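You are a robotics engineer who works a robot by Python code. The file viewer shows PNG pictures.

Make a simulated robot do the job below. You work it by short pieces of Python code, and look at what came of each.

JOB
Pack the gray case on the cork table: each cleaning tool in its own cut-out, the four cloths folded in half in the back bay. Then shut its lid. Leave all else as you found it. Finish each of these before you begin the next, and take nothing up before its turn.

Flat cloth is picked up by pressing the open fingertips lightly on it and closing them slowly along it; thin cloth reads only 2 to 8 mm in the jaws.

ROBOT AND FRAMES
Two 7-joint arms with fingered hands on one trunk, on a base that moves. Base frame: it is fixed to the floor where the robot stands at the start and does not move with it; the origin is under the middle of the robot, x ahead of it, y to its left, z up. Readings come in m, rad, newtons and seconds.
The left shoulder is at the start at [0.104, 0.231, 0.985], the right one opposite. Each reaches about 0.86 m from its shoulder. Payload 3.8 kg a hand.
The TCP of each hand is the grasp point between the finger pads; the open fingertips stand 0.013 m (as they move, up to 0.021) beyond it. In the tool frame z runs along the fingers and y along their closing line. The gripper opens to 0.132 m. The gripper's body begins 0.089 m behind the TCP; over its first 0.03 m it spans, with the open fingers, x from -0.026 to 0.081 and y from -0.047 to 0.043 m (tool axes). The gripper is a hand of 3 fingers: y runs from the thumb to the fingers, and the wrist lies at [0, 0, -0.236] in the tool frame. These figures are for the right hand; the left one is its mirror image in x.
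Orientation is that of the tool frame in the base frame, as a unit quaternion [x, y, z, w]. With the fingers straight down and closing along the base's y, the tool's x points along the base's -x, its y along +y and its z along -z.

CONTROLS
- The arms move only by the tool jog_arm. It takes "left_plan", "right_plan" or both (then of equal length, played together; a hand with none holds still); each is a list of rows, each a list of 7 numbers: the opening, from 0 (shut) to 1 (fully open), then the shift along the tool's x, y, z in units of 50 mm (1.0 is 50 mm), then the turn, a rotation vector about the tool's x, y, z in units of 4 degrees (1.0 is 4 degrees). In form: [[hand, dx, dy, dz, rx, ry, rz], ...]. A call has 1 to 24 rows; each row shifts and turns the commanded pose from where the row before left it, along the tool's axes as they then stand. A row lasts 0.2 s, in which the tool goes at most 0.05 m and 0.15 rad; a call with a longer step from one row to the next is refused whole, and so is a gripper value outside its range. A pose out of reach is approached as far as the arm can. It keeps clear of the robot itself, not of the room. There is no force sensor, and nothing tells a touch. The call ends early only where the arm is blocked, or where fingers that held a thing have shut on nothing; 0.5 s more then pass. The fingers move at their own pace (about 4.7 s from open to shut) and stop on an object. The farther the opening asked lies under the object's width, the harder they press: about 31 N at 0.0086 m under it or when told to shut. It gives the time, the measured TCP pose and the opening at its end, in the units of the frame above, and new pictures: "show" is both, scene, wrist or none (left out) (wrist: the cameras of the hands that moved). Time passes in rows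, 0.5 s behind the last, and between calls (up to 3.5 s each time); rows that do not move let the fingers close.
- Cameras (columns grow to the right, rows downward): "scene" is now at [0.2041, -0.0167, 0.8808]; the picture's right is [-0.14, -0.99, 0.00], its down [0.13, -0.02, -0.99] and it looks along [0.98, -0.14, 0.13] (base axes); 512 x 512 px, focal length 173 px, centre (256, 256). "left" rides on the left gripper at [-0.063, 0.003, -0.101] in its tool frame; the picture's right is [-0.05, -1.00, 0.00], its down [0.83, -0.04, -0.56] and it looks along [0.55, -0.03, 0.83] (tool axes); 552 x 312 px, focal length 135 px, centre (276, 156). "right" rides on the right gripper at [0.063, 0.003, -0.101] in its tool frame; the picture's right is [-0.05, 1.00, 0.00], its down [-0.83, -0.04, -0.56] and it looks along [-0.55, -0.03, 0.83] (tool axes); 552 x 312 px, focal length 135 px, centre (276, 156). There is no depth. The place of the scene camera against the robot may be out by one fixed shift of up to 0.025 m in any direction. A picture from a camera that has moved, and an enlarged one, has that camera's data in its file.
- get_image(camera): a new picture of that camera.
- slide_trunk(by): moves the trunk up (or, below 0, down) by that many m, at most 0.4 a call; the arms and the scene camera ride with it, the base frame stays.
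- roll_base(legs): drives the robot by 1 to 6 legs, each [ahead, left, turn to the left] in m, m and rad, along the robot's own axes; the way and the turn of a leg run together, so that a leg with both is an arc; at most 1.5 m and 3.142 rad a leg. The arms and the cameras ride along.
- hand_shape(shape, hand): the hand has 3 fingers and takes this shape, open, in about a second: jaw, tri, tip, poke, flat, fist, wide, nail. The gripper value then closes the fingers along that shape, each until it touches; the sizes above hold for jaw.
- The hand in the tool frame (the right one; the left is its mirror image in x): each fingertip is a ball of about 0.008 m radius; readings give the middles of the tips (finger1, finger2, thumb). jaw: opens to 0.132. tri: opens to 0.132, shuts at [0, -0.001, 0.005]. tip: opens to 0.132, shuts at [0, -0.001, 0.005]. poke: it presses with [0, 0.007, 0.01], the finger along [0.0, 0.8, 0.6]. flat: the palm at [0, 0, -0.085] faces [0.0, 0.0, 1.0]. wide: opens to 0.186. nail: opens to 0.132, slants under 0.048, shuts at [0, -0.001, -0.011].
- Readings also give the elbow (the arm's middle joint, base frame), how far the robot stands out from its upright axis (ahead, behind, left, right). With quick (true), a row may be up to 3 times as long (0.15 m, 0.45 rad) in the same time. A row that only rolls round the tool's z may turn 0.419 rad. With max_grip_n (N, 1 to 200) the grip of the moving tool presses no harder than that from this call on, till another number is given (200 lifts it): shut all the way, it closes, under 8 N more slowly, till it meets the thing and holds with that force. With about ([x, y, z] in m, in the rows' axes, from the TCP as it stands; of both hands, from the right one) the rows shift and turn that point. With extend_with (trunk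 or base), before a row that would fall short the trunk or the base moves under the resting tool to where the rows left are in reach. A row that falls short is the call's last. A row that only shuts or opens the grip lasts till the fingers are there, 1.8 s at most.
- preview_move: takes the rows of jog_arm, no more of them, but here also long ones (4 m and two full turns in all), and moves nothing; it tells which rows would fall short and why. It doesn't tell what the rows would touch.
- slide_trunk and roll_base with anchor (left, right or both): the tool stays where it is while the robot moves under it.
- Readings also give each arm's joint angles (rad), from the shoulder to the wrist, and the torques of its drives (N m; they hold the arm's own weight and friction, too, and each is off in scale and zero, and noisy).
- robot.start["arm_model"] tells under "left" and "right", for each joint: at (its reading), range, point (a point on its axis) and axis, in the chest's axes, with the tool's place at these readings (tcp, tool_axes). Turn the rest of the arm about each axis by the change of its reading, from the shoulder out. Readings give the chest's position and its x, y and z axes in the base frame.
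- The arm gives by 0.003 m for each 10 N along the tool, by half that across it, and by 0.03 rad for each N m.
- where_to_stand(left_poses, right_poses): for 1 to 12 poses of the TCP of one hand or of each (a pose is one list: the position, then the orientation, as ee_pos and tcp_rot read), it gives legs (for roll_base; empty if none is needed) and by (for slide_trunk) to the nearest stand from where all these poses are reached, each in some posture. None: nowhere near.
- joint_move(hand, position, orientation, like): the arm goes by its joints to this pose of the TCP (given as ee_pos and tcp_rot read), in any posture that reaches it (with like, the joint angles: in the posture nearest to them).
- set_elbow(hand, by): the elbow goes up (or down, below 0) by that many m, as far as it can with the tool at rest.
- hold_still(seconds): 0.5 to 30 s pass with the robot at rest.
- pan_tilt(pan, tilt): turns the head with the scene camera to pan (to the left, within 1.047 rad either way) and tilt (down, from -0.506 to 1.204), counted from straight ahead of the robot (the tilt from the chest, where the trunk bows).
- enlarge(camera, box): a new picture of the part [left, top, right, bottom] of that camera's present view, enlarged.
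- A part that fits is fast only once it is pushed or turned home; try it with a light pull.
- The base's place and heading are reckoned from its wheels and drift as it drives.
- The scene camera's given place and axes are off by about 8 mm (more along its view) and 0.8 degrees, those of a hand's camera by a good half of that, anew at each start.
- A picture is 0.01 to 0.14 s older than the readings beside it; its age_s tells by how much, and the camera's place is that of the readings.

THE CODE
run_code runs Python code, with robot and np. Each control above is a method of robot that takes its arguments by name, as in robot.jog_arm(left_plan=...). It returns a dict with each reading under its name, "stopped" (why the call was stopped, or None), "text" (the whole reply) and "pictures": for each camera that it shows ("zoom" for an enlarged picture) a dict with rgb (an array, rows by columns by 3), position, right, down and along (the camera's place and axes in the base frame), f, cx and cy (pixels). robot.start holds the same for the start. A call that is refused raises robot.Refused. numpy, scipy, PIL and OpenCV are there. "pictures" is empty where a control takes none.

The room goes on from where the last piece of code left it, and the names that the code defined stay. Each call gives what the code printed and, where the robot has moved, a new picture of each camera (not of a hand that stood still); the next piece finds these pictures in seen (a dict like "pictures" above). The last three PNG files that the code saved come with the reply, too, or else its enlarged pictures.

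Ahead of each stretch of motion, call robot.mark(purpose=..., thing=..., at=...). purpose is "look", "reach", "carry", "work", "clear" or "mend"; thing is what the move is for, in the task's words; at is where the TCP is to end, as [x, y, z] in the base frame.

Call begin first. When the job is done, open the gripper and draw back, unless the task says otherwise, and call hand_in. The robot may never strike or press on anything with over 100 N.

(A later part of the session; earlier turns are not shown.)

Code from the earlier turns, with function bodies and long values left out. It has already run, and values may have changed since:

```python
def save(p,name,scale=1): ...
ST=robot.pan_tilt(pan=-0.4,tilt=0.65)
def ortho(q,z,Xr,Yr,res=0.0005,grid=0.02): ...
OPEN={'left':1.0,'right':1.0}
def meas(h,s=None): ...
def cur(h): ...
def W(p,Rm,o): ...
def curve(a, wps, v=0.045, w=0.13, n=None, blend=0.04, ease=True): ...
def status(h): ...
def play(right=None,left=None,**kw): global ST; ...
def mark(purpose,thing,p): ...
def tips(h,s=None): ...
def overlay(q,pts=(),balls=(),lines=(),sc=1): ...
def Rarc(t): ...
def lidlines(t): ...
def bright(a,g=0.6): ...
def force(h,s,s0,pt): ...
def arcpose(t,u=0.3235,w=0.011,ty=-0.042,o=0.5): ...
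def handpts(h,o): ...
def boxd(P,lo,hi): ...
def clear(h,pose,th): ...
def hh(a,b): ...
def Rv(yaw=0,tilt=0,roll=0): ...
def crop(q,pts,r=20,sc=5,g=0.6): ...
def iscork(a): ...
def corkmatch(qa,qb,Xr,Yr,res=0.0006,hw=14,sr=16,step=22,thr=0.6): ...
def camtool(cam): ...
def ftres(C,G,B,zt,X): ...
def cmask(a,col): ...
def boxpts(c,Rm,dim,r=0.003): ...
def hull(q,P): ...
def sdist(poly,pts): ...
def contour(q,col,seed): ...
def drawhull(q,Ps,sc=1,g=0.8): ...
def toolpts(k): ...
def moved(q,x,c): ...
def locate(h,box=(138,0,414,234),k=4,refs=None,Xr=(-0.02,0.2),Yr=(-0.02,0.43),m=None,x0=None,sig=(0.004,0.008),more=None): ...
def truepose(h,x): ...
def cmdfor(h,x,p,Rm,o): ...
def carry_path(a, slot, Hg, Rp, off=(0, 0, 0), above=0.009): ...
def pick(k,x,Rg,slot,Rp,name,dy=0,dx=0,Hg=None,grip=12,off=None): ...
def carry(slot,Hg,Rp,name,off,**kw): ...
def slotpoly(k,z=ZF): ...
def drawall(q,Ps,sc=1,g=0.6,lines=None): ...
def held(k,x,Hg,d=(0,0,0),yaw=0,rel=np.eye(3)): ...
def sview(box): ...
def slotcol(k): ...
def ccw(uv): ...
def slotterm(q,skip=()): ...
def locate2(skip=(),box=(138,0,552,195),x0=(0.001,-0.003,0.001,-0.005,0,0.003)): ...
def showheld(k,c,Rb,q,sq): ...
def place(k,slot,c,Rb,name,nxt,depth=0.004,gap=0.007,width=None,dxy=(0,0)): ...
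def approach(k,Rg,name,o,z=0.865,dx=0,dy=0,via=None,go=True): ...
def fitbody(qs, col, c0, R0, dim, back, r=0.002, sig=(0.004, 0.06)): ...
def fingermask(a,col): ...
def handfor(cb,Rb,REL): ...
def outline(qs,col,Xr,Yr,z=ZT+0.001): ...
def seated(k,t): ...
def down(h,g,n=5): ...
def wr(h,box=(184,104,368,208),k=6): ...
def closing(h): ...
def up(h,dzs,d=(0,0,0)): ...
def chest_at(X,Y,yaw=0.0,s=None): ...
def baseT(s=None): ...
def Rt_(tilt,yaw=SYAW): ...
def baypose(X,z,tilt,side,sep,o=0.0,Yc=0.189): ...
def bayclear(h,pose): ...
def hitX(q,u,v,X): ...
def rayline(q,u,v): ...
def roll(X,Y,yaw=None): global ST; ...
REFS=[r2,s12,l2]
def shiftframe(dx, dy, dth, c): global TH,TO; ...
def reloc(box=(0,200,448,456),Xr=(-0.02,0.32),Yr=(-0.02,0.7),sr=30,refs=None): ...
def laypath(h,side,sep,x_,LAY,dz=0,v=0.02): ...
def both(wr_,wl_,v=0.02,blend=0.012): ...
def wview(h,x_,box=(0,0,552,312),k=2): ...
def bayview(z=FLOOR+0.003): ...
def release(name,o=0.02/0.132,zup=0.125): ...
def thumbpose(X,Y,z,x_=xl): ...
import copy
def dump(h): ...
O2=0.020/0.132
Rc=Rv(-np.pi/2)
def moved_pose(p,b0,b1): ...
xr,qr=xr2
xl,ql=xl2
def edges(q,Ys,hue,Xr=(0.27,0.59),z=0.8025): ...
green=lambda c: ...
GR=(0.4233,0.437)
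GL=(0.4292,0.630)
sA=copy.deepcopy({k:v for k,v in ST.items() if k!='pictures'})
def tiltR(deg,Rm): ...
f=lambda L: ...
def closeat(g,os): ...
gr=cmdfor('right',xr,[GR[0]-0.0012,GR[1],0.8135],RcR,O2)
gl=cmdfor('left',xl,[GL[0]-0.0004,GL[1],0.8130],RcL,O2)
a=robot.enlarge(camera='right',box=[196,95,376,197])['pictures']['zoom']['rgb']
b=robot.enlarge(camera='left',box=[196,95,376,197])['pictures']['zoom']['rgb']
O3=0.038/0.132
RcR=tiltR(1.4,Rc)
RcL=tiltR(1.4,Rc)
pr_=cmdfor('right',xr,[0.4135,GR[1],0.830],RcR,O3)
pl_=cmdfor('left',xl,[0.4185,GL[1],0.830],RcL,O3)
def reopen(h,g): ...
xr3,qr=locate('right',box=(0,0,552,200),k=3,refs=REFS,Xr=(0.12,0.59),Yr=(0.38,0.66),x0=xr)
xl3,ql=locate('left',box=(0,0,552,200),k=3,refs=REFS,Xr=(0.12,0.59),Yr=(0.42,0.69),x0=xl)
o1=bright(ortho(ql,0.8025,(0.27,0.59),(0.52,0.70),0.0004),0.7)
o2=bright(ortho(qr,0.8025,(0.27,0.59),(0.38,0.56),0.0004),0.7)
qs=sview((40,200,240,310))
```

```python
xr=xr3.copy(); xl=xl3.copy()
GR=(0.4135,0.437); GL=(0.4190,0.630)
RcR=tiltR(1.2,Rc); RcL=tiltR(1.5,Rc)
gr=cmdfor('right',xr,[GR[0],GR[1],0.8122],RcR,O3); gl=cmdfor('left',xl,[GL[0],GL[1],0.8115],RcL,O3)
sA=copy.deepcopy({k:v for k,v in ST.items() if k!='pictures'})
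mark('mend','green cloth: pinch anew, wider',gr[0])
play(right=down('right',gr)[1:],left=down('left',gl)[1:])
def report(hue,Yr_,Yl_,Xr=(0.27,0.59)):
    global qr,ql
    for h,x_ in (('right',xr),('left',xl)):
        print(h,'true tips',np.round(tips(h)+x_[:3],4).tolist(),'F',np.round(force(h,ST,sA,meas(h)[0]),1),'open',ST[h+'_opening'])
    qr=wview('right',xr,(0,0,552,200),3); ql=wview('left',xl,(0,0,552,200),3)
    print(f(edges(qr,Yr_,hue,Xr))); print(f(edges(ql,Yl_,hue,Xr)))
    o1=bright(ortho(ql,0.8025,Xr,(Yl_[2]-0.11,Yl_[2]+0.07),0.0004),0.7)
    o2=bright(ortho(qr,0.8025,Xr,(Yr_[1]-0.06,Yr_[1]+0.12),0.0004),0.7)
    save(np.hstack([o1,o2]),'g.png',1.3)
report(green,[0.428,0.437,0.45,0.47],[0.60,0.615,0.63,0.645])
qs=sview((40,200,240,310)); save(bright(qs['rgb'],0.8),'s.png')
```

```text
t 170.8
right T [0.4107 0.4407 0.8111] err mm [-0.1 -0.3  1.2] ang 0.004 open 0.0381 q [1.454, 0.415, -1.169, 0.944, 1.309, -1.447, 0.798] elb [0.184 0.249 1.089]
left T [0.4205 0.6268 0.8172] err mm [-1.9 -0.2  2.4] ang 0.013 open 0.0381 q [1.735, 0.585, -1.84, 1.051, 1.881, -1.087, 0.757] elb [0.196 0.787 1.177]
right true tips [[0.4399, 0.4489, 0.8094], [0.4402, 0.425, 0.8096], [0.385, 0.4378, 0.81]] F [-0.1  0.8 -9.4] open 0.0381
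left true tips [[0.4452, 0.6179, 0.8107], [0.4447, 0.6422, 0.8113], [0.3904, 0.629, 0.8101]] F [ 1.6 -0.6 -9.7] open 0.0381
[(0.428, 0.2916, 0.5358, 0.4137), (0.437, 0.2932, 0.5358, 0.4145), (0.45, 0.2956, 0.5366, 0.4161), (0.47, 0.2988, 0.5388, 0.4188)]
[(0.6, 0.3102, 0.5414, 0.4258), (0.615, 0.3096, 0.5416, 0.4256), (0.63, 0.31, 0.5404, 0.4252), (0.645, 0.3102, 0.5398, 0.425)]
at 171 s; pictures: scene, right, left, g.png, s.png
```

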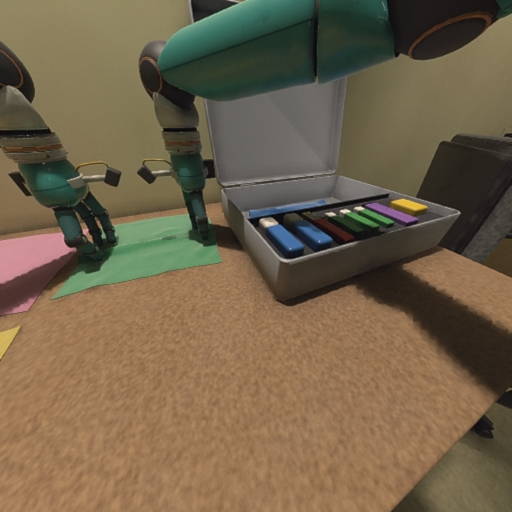

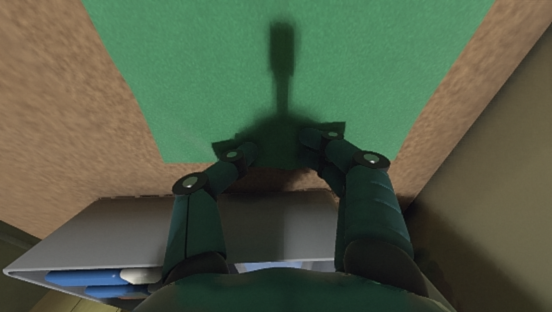

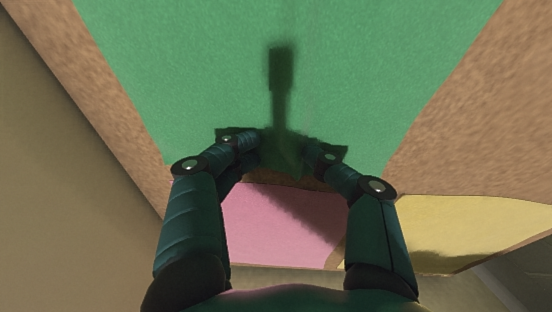

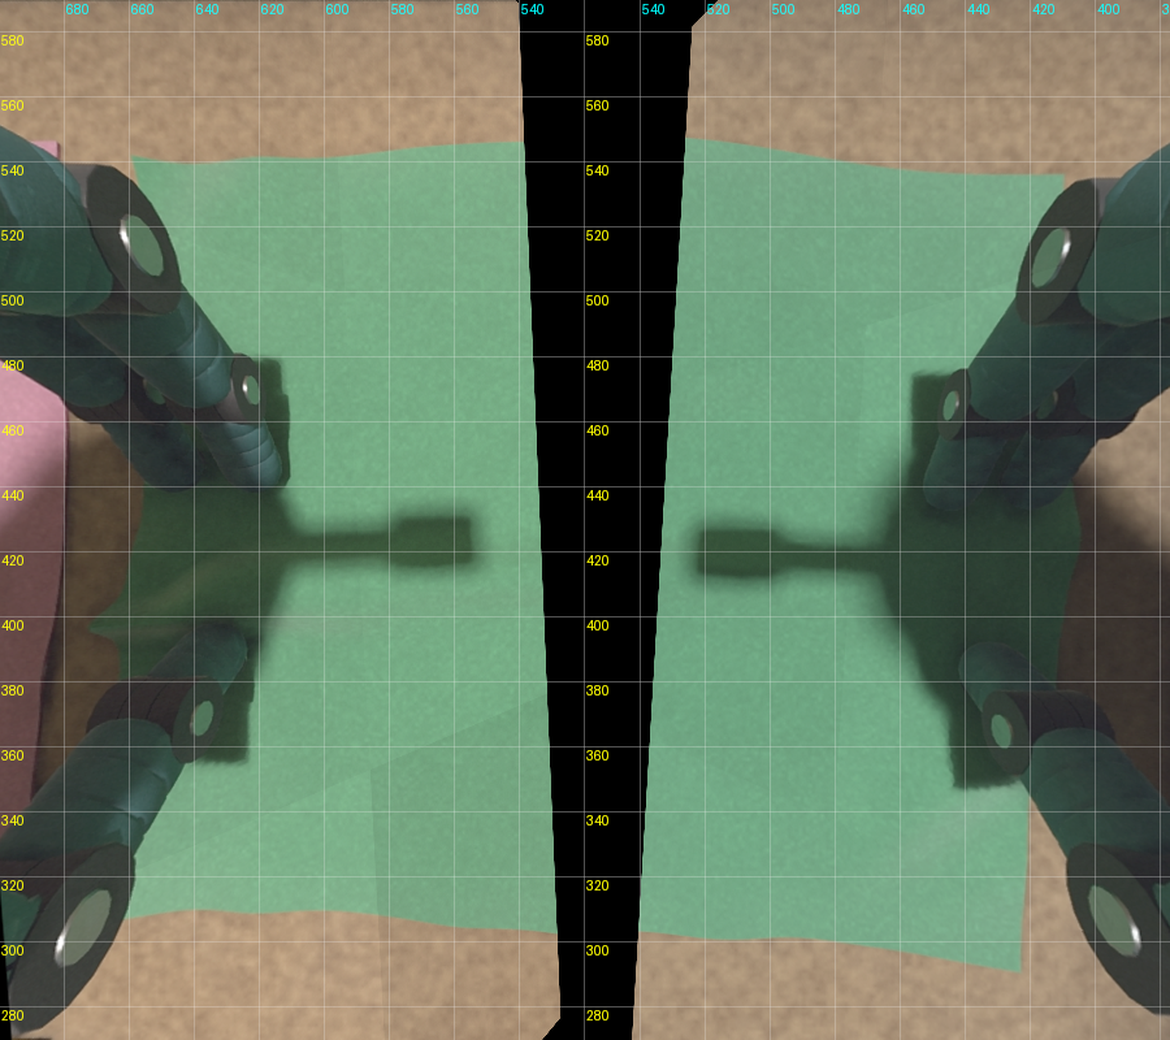

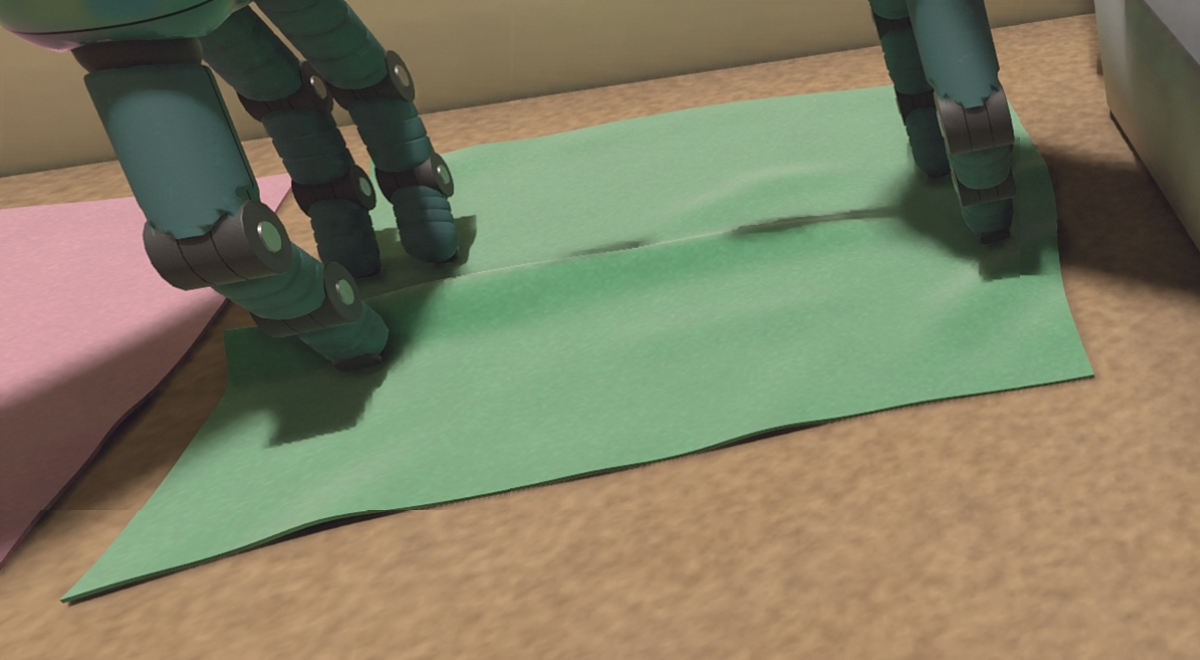

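```python
os_=(0.031,0.024,0.017,0.013,0,0)
pr_=[cmdfor('right',xr,[GR[0],GR[1],0.8125],tiltR(t,Rc),o/0.132) for o,t in zip(os_,(1.3,1.5,1.8,2.0,2.2,2.2))]
pl_=[cmdfor('left',xl,[GL[0],GL[1],0.8120],tiltR(t,Rc),o/0.132) for o,t in zip(os_,(1.4,1.4,1.5,1.6,1.8,1.8))]
mark('work','green cloth: pinch the midline',pr_[-1][0])
play(right=pr_,left=pl_)
report(green,[0.428,0.437,0.45,0.47],[0.60,0.615,0.63,0.645])
qs=sview((40,200,240,310)); save(bright(qs['rgb'],0.8),'s.png')
```

```text
t 172.5
right T [0.4122 0.4417 0.8088] err mm [0.8 0.7 1.1] ang 0.004 open 0.0096 q [1.449, 0.424, -1.176, 0.976, 1.288, -1.429, 0.822] elb [0.184 0.246 1.088]
left T [0.424  0.6261 0.8134] err mm [ 0.4 -1.3  1.6] ang 0.007 open 0.0131 q [1.733, 0.593, -1.847, 1.075, 1.855, -1.051, 0.782] elb [0.196 0.791 1.177]
right true tips [[0.4206, 0.4497, 0.8109], [0.4217, 0.4259, 0.8106], [0.4113, 0.4378, 0.8148]] F [-1.2 -2.5 -8.1] open 0.0096
left true tips [[0.4327, 0.6176, 0.8089], [0.4264, 0.6415, 0.8102], [0.4146, 0.6291, 0.8106]] F [ 0.2  1.6 -6.2] open 0.0131
[(0.428, 0.3148, 0.5158, 0.4153), (0.437, 0.316, 0.5172, 0.4166), (0.45, 0.318, 0.5198, 0.4189), (0.47, 0.3206, 0.525, 0.4228)]
[(0.6, 0.3354, 0.5386, 0.437), (0.615, 0.3376, 0.5396, 0.4386), (0.63, 0.339, 0.5398, 0.4394), (0.645, 0.3398, 0.5432, 0.4415)]
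at 172 s; pictures: scene, right, left, g.png, s.png
```

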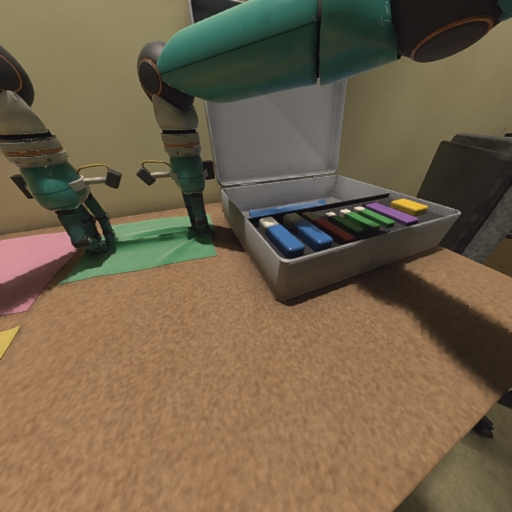

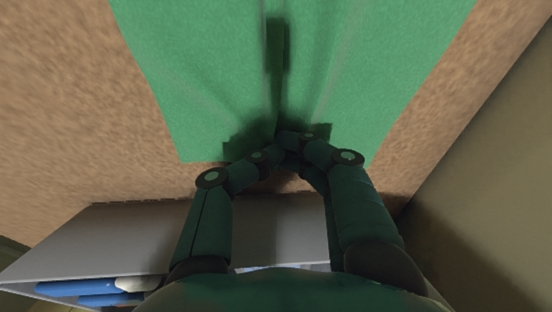

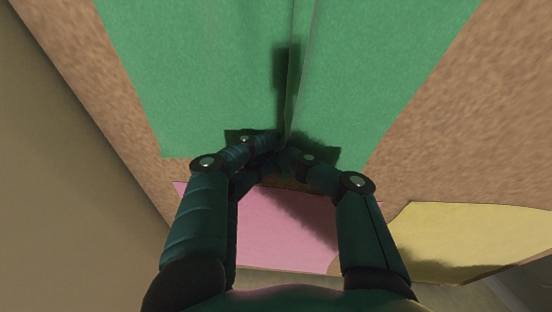

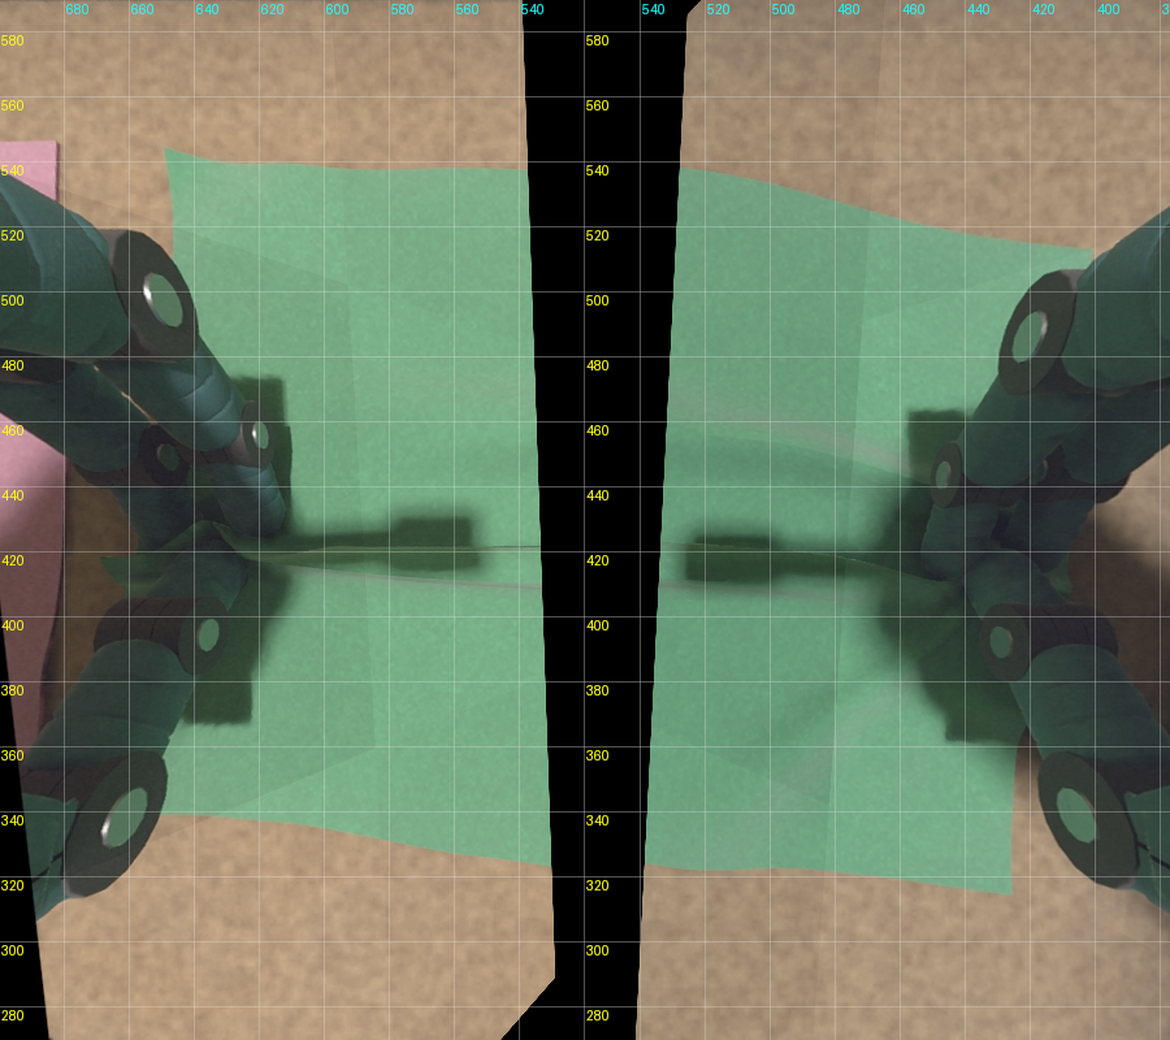

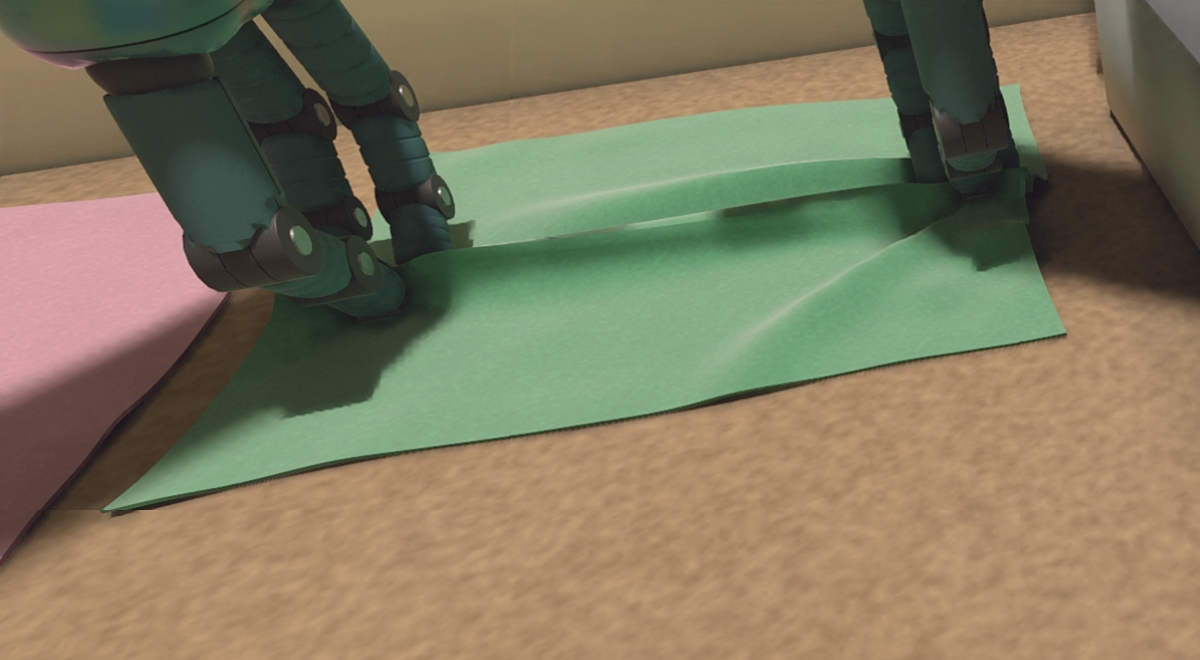

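```python
seq=[]
for s in (0.15,0.35,0.55,0.75,0.92,1.0):
    o=0.013+(0.038-0.013)*s; th=0.4146+(0.369-0.4146)*s
    seq.append(cmdfor('left',xl,[th+0.009+o/2,GL[1],0.8125],tiltR(1.8,Rc),o/0.132))
seq.append(seq[-1])
seq+= [cmdfor('left',xl,[0.399,GL[1],0.821],tiltR(1.0,Rc),O3),cmdfor('left',xl,[0.409,GL[1],0.827],tiltR(0.6,Rc),O3),cmdfor('left',xl,[0.416,GL[1],0.827],tiltR(0.6,Rc),O3)]
mark('mend','green cloth: smooth the left side and pinch its midline',seq[-1][0])
play(left=seq)
report(green,[0.428,0.437,0.45,0.47],[0.60,0.615,0.63,0.645])
qs=sview((40,200,240,310)); save(bright(qs['rgb'],0.8),'s.png')
```

```text
t 175.5
left T [0.4177 0.6287 0.826 ] err mm [-0.6  0.2 -1.6] ang 0.003 open 0.0371 q [1.758, 0.6, -1.85, 1.086, 1.883, -1.1, 0.778] elb [0.196 0.79  1.186]
right true tips [[0.4204, 0.4495, 0.8096], [0.4214, 0.4261, 0.8098], [0.4129, 0.4374, 0.814]] F [-0.3 -0.9 -8.6] open 0.0064
left true tips [[0.4417, 0.6199, 0.8197], [0.4424, 0.6436, 0.8197], [0.3882, 0.6309, 0.8197]] F [0.  0.5 1.2] open 0.0371
[(0.428, 0.318, 0.5148, 0.4164), (0.437, 0.3192, 0.5158, 0.4175), (0.45, 0.321, 0.5176, 0.4193), (0.47, 0.3234, 0.5216, 0.4225)]
[(0.6, 0.3336, 0.5282, 0.4309), (0.615, 0.3344, 0.5292, 0.4318), (0.63, 0.3354, 0.5274, 0.4314), (0.645, 0.3358, 0.5282, 0.432)]
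at 176 s; pictures: scene, right, left, g.png, s.png
```

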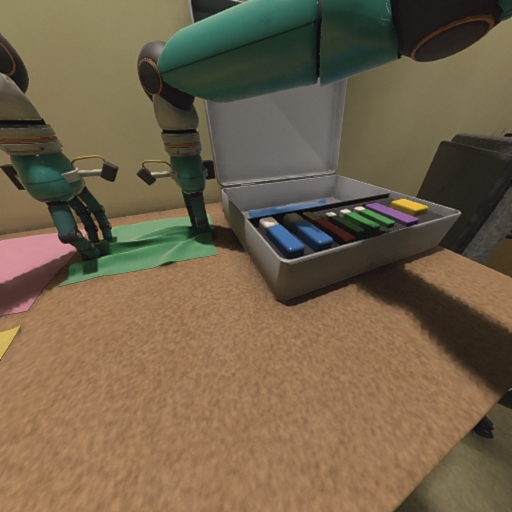

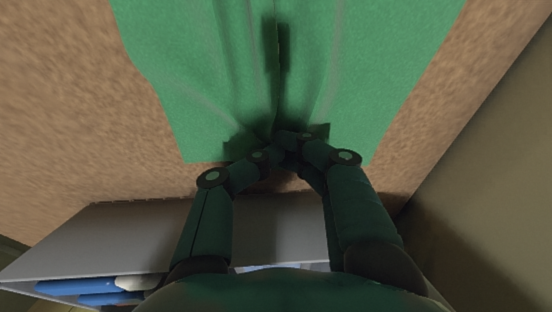

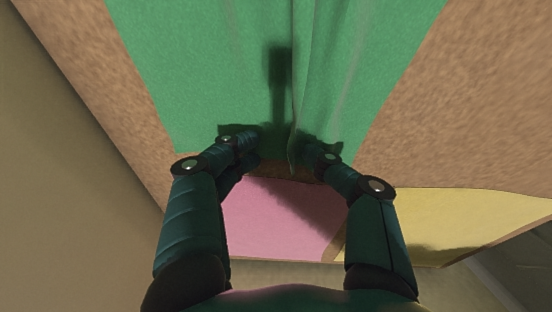

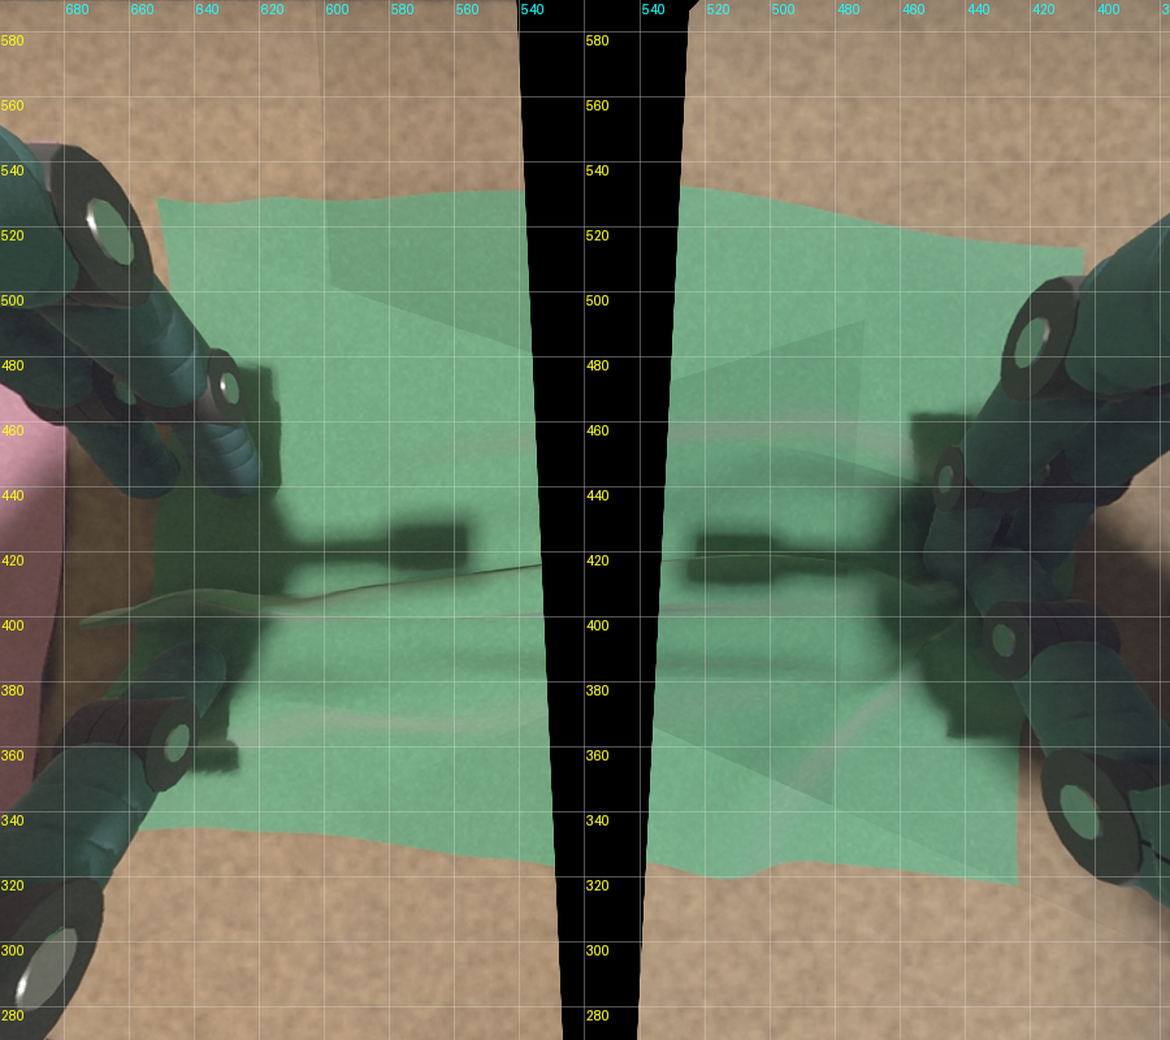

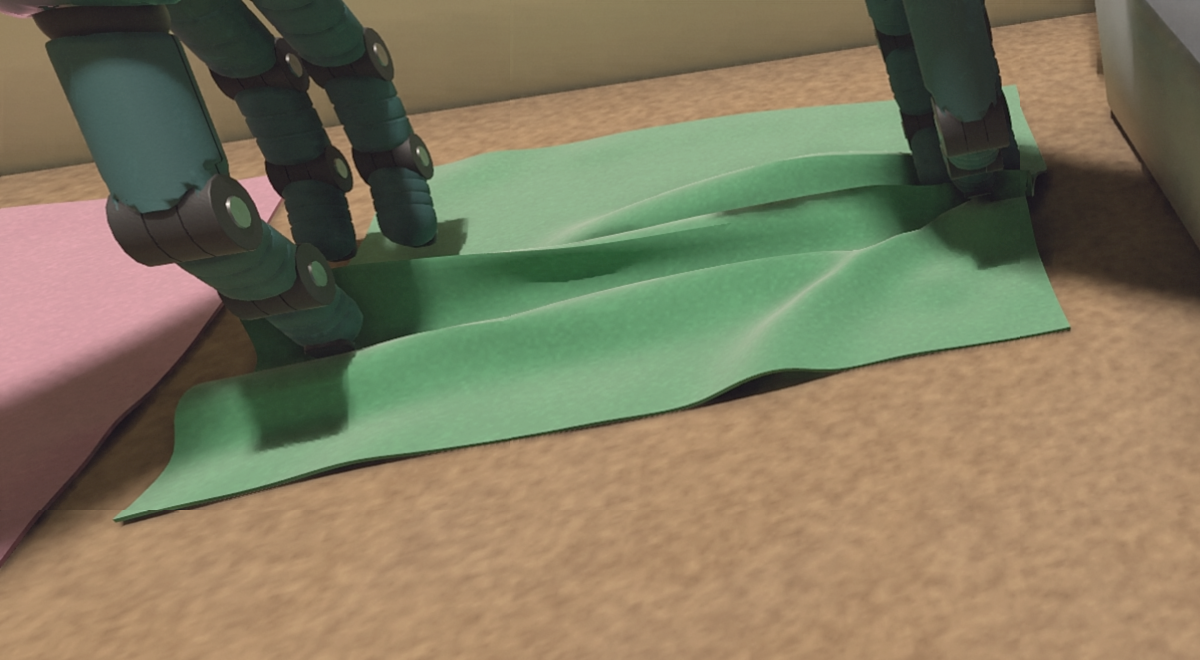

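```python
a=robot.enlarge(camera='right',box=[226,105,336,167])['pictures']['zoom']['rgb']
save(bright(a,0.45),'z.png',2)
qs2=sview((170,200,230,250)); save(bright(qs2['rgb'],0.6),'s.png',3)
b=robot.enlarge(camera='left',box=[206,90,386,192])['pictures']['zoom']['rgb']
save(bright(b,0.55),'z2.png',2)
print(ST['right_fingertips'],ST['right_opening'])
```

```text
[[0.012, 0.0055, 0.0034], [-0.0114, 0.0065, 0.0033], [-0.0001, -0.0019, -0.0012]] 0.0064
at 176 s; pictures: z.png, s.png, z2.png
```

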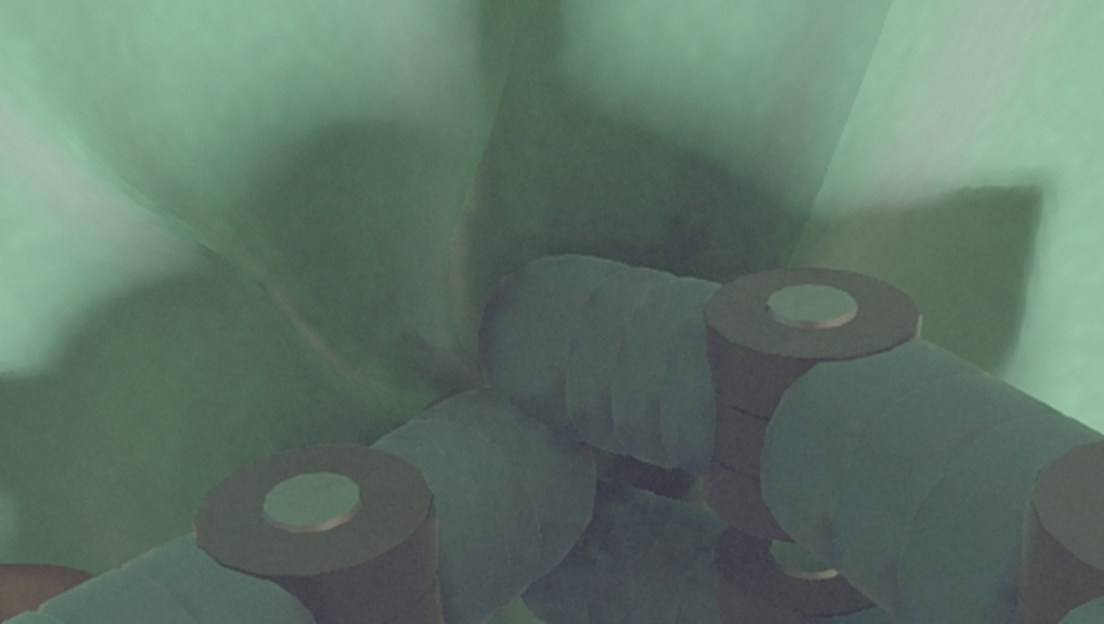

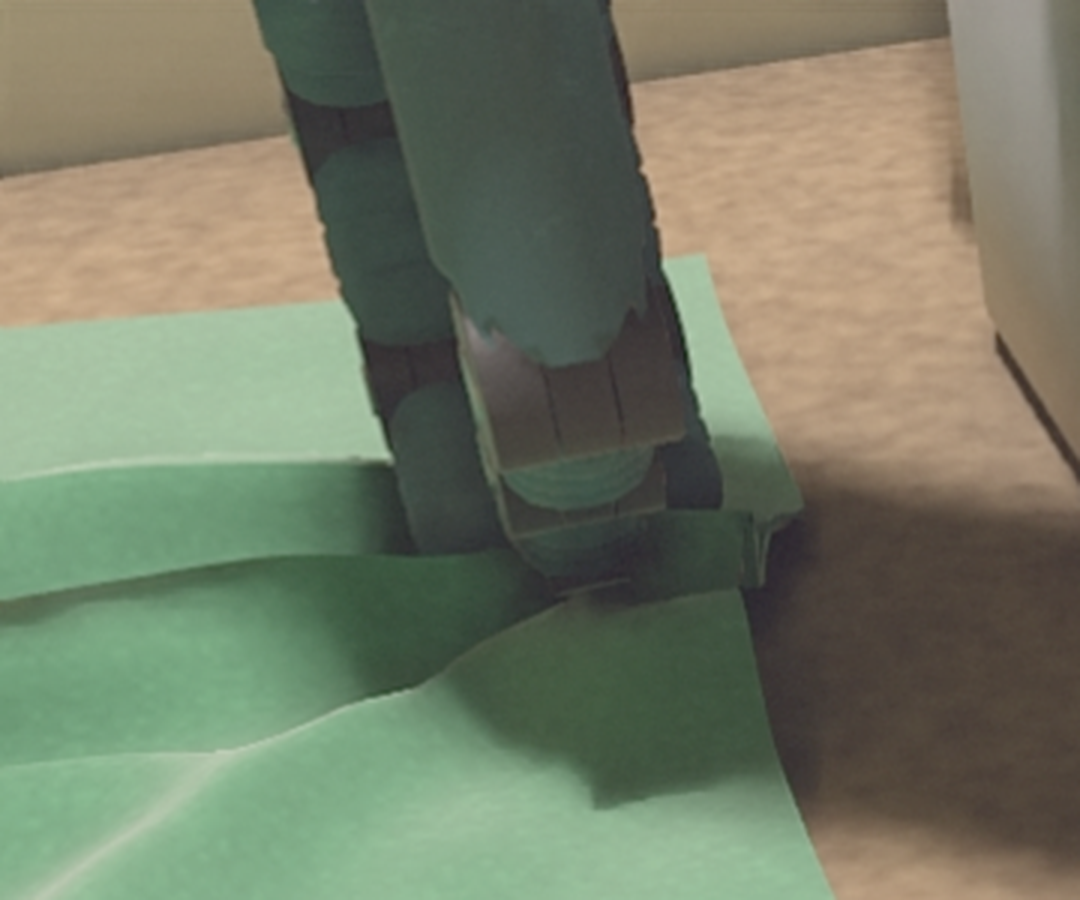

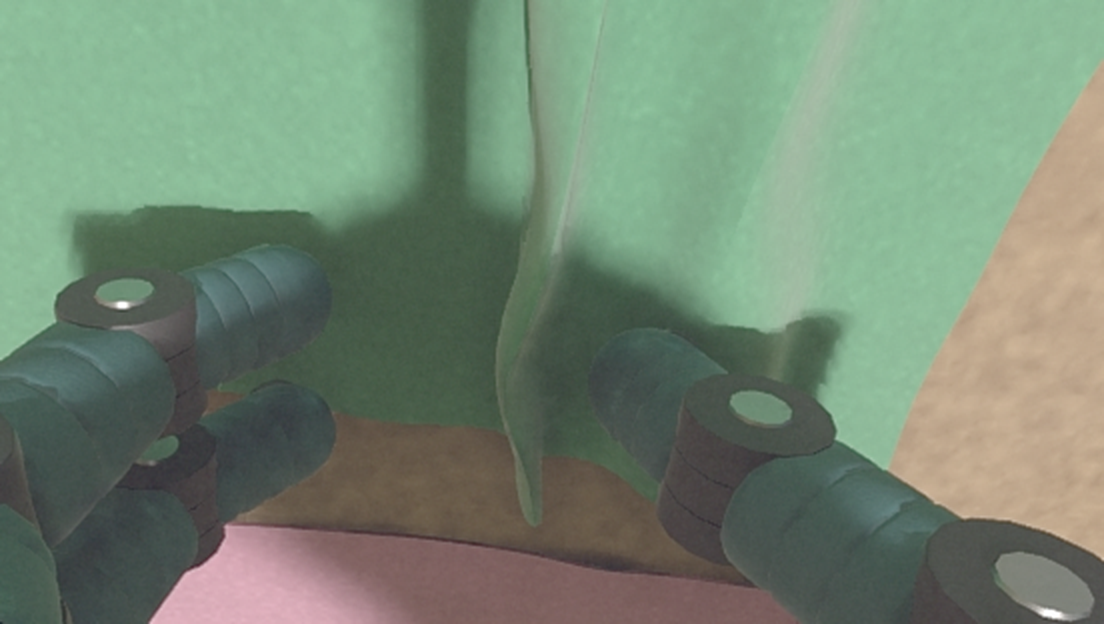

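```python
O3=0.034/0.132
def fingpose(X,Y,z,tilt,o=O3):
    Rm=tiltR(tilt,Rc); p=np.array([X,Y,z])-Rm@np.array([0,0.008+o*0.066,0.005])
    return cmdfor('left',xl,p,Rm,o)
c=cur('left')
pl=curve(c,[W(c[0]+np.array([-0.002,0,0.022]),c[1],O3),fingpose(0.362,0.630,0.840,-9),fingpose(0.350,0.630,0.814,-10)],v=0.025,blend=0.015)
pl+=[fingpose(0.349,0.630,0.809,-10),fingpose(0.348,0.630,0.8065,-10)]
pl+=[fingpose(x,0.631,0.8065,-10) for x in (0.343,0.334,0.324,0.314,0.306,0.302,0.302)]
print(len(pl))
mark('mend','green cloth: smooth the left side',pl[-1][0])
play(left=pl)
report(green,[0.428,0.437,0.45,0.47],[0.60,0.615,0.63,0.645])
qs=sview((30,200,240,320)); save(bright(qs['rgb'],0.8),'s.png')
```

```text
15
t 179.0
left T [0.2825 0.6277 0.8201] err mm [ 1.  -0.3  0.5] ang 0.009 open 0.0336 q [1.806, 0.777, -1.906, 1.597, 1.887, -1.059, 1.038] elb [0.183 0.84  1.214]
right true tips [[0.4204, 0.4495, 0.8096], [0.4214, 0.4261, 0.8098], [0.4129, 0.4374, 0.814]] F [-0.7 -1.3 -9.8] open 0.0064
left true tips [[0.3053, 0.6188, 0.8093], [0.2999, 0.6425, 0.8096], [0.2534, 0.6306, 0.8171]] F [-4.2  0.1 -9.8] open 0.0336
[(0.428, 0.3192, 0.5148, 0.417), (0.437, 0.32, 0.5158, 0.4179), (0.45, 0.3216, 0.5178, 0.4197), (0.47, 0.3234, 0.5218, 0.4226)]
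[(0.6, 0.3124, 0.4632, 0.3878), (0.615, 0.3442, 0.4758, 0.41), (0.63, 0.3474, 0.4884, 0.4179), (0.645, 0.3792, 0.5008, 0.44)]
at 179 s; pictures: scene, left, g.png, s.png
```

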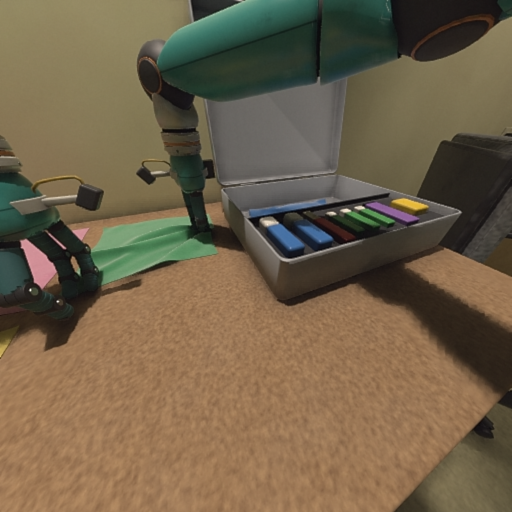

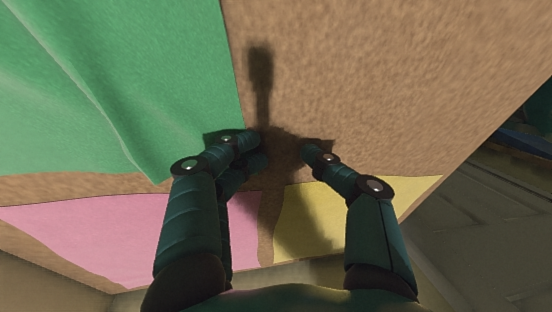

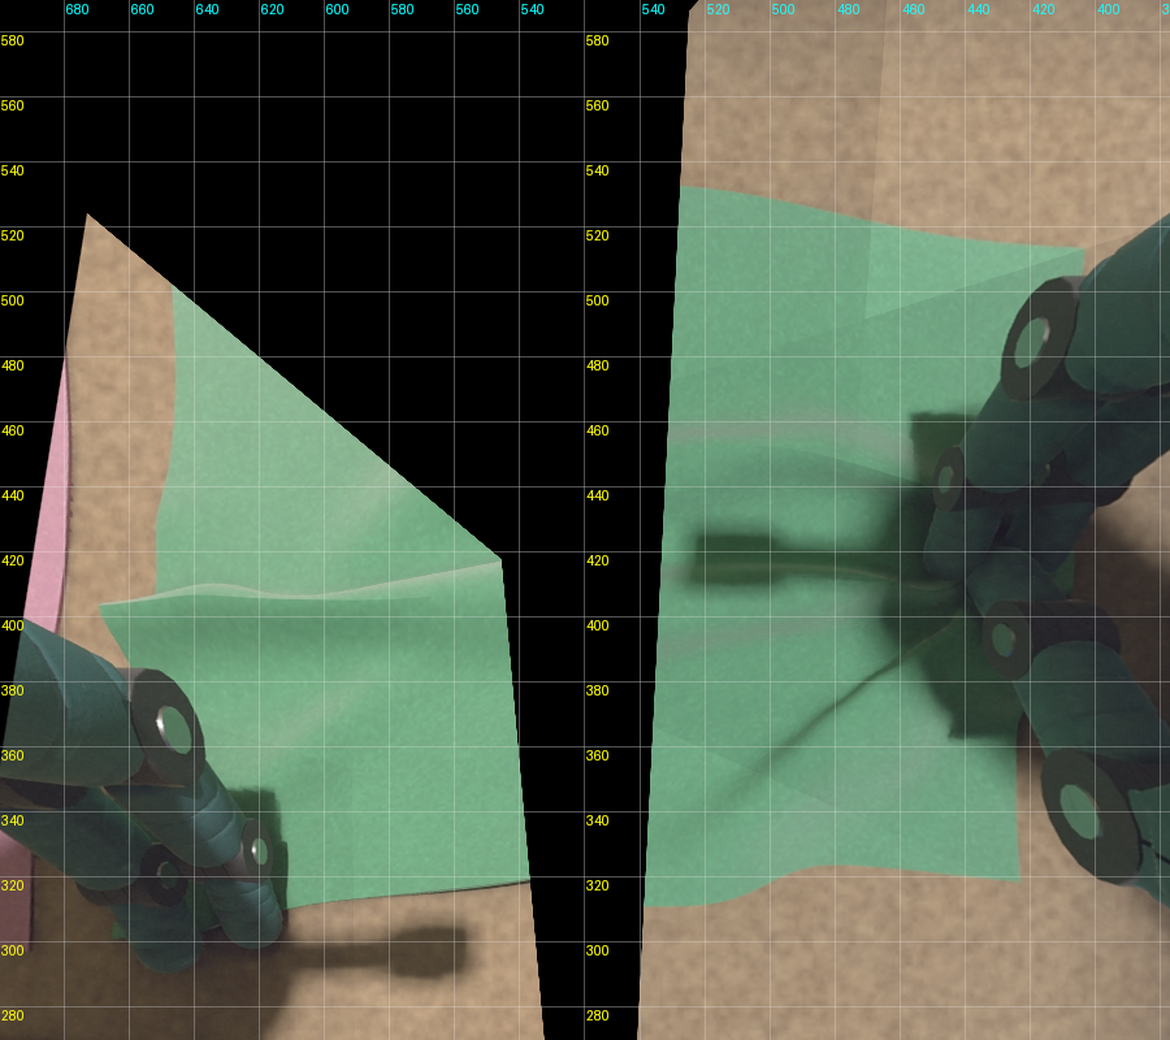

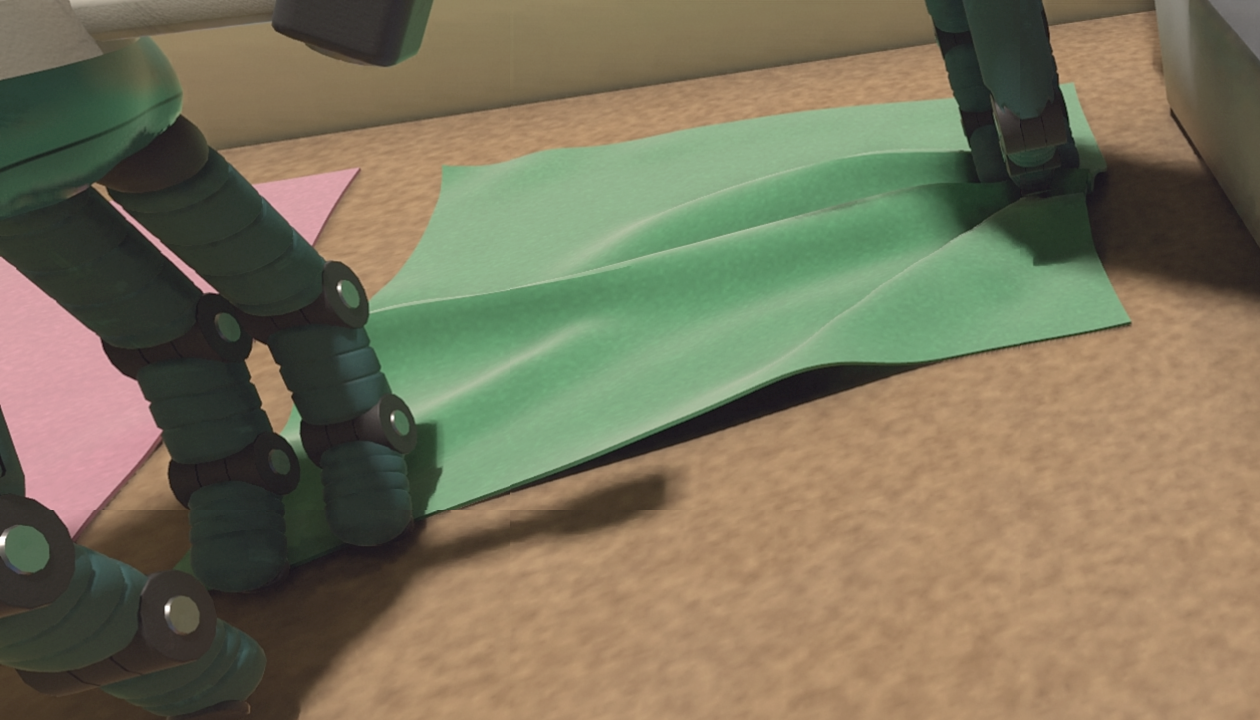

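```python
c=cur('left')
pl=[W(c[0]+np.array([0,0,0.010]),c[1],O3),fingpose(0.322,0.630,0.825,-10),fingpose(0.345,0.630,0.822,-10),fingpose(0.352,0.630,0.812,-10),fingpose(0.351,0.630,0.8065,-10)]
pl+=[fingpose(0.351-0.031*s,0.630-0.014*s,0.8065,-10) for s in (0.15,0.38,0.62,0.85,1.0,1.0)]
mark('mend','green cloth: smooth the left side',pl[-1][0])
play(left=pl)
ql=wview('left',xl,(0,0,414,260),3)
save(bright(ortho(ql,0.8025,(0.25,0.57),(0.50,0.70),0.0004),0.7),'g.png',1.3)
qs=sview((30,200,240,320)); save(bright(qs['rgb'],0.8),'s.png')
```

```text
t 181.7
left T [0.3026 0.6131 0.8206] err mm [ 4.6 -0.3  3.1] ang 0.018 open 0.0336 q [1.796, 0.714, -1.883, 1.484, 1.922, -1.093, 0.997] elb [0.189 0.822 1.207]
at 182 s; pictures: scene, left, g.png, s.png
```

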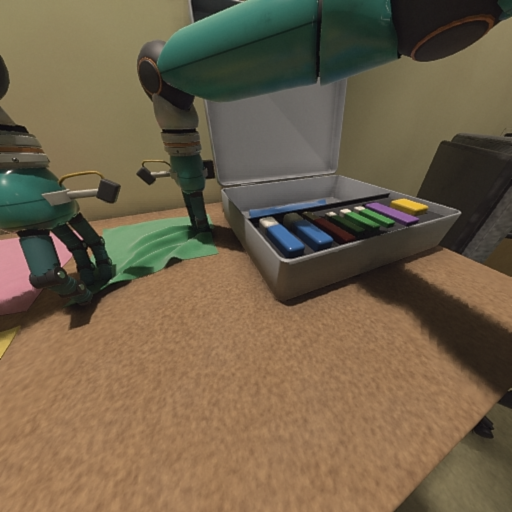

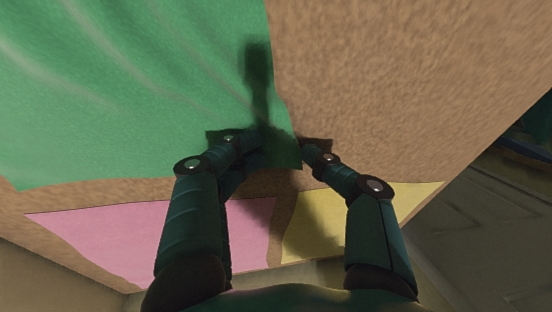

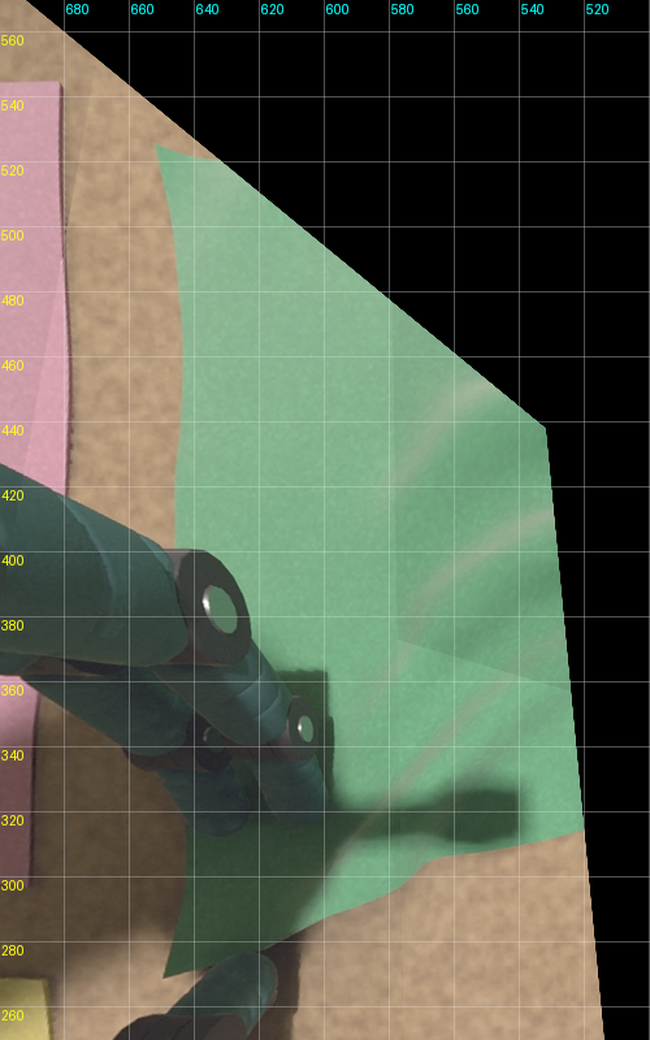

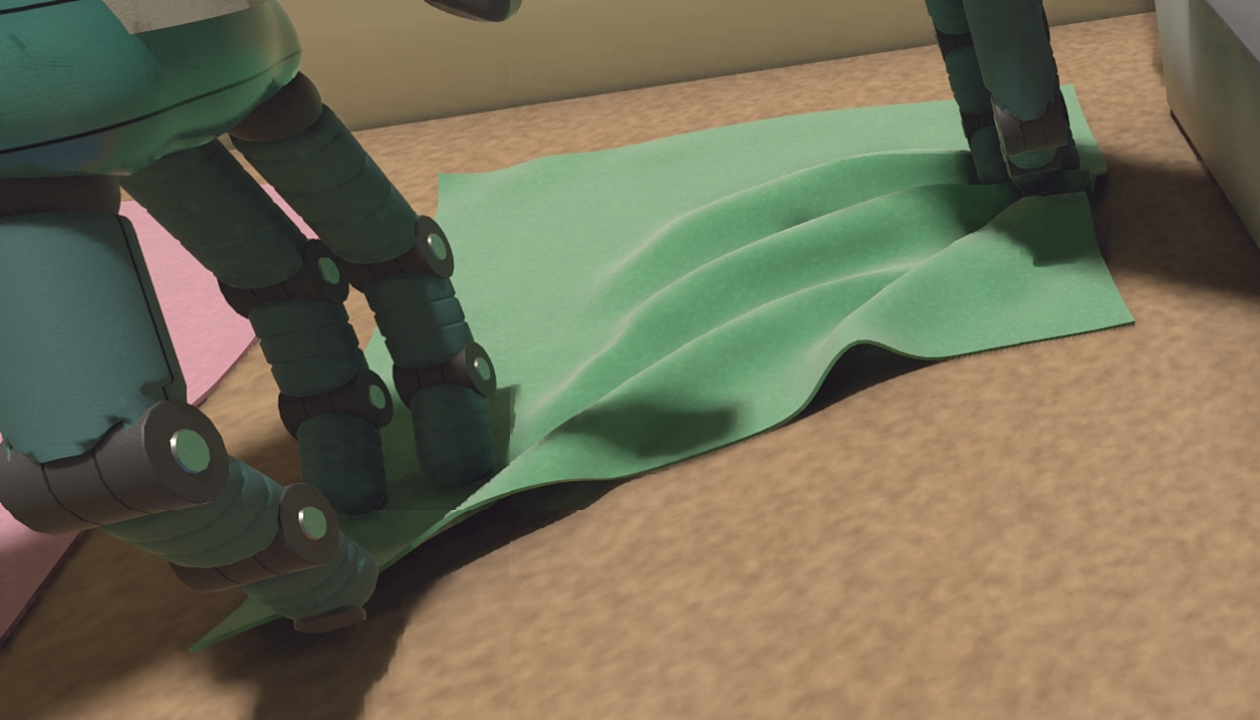

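```python
O3=0.032/0.132
c=cur('left')
g=cmdfor('left',xl,[0.400,0.617,0.826],tiltR(0.7,Rc),O3)
pl=curve(c,[W(c[0]+np.array([0.003,0,0.016]),c[1],O3),cmdfor('left',xl,[0.385,0.617,0.838],tiltR(0,Rc),O3),g],v=0.03,blend=0.012)
mark('reach','green cloth',g[0])
play(left=pl)
xl3,ql=locate('left',box=(0,0,552,200),k=3,refs=REFS,Xr=(0.12,0.59),Yr=(0.42,0.69),x0=xl)
xl=xl3.copy()
report(green,[0.428,0.437,0.45,0.47],[0.59,0.605,0.617,0.63,0.64],Xr=(0.25,0.57))
qs=sview((30,200,240,320)); save(bright(qs['rgb'],0.8),'s.png')
```

```text
t 183.3
left T [0.3972 0.6147 0.8238] err mm [-0.8  0.2 -1.3] ang 0.006 open 0.0326 q [1.777, 0.613, -1.861, 1.171, 1.89, -1.084, 0.838] elb [0.197 0.792 1.191]
locate left n 70 inl 58 med px 1.09 true-told mm [-2.4  2.7 -1.9] mrad [-5.9 14.8 -4.4]
right true tips [[0.4187, 0.45, 0.8104], [0.4213, 0.426, 0.8099], [0.4128, 0.4373, 0.8141]] F [ 0.6 -0.5 -9.6] open 0.0061
left true tips [[0.4176, 0.605, 0.8174], [0.4188, 0.6292, 0.8175], [0.3691, 0.6168, 0.8178]] F [-0.7  1.2  2.2] open 0.0326
[(0.428, 0.3204, 0.5148, 0.4176), (0.437, 0.3214, 0.5158, 0.4186), (0.45, 0.3228, 0.5174, 0.4201), (0.47, 0.3246, 0.5212, 0.4229)]
[(0.59, 0.2802, 0.5242, 0.4022), (0.605, 0.2762, 0.5238, 0.4), (0.617, 0.2726, 0.5238, 0.3982), (0.63, 0.2684, 0.5212, 0.3948), (0.64, 0.2656, 0.5208, 0.3932)]
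at 183 s; pictures: scene, left, g.png, s.png
```

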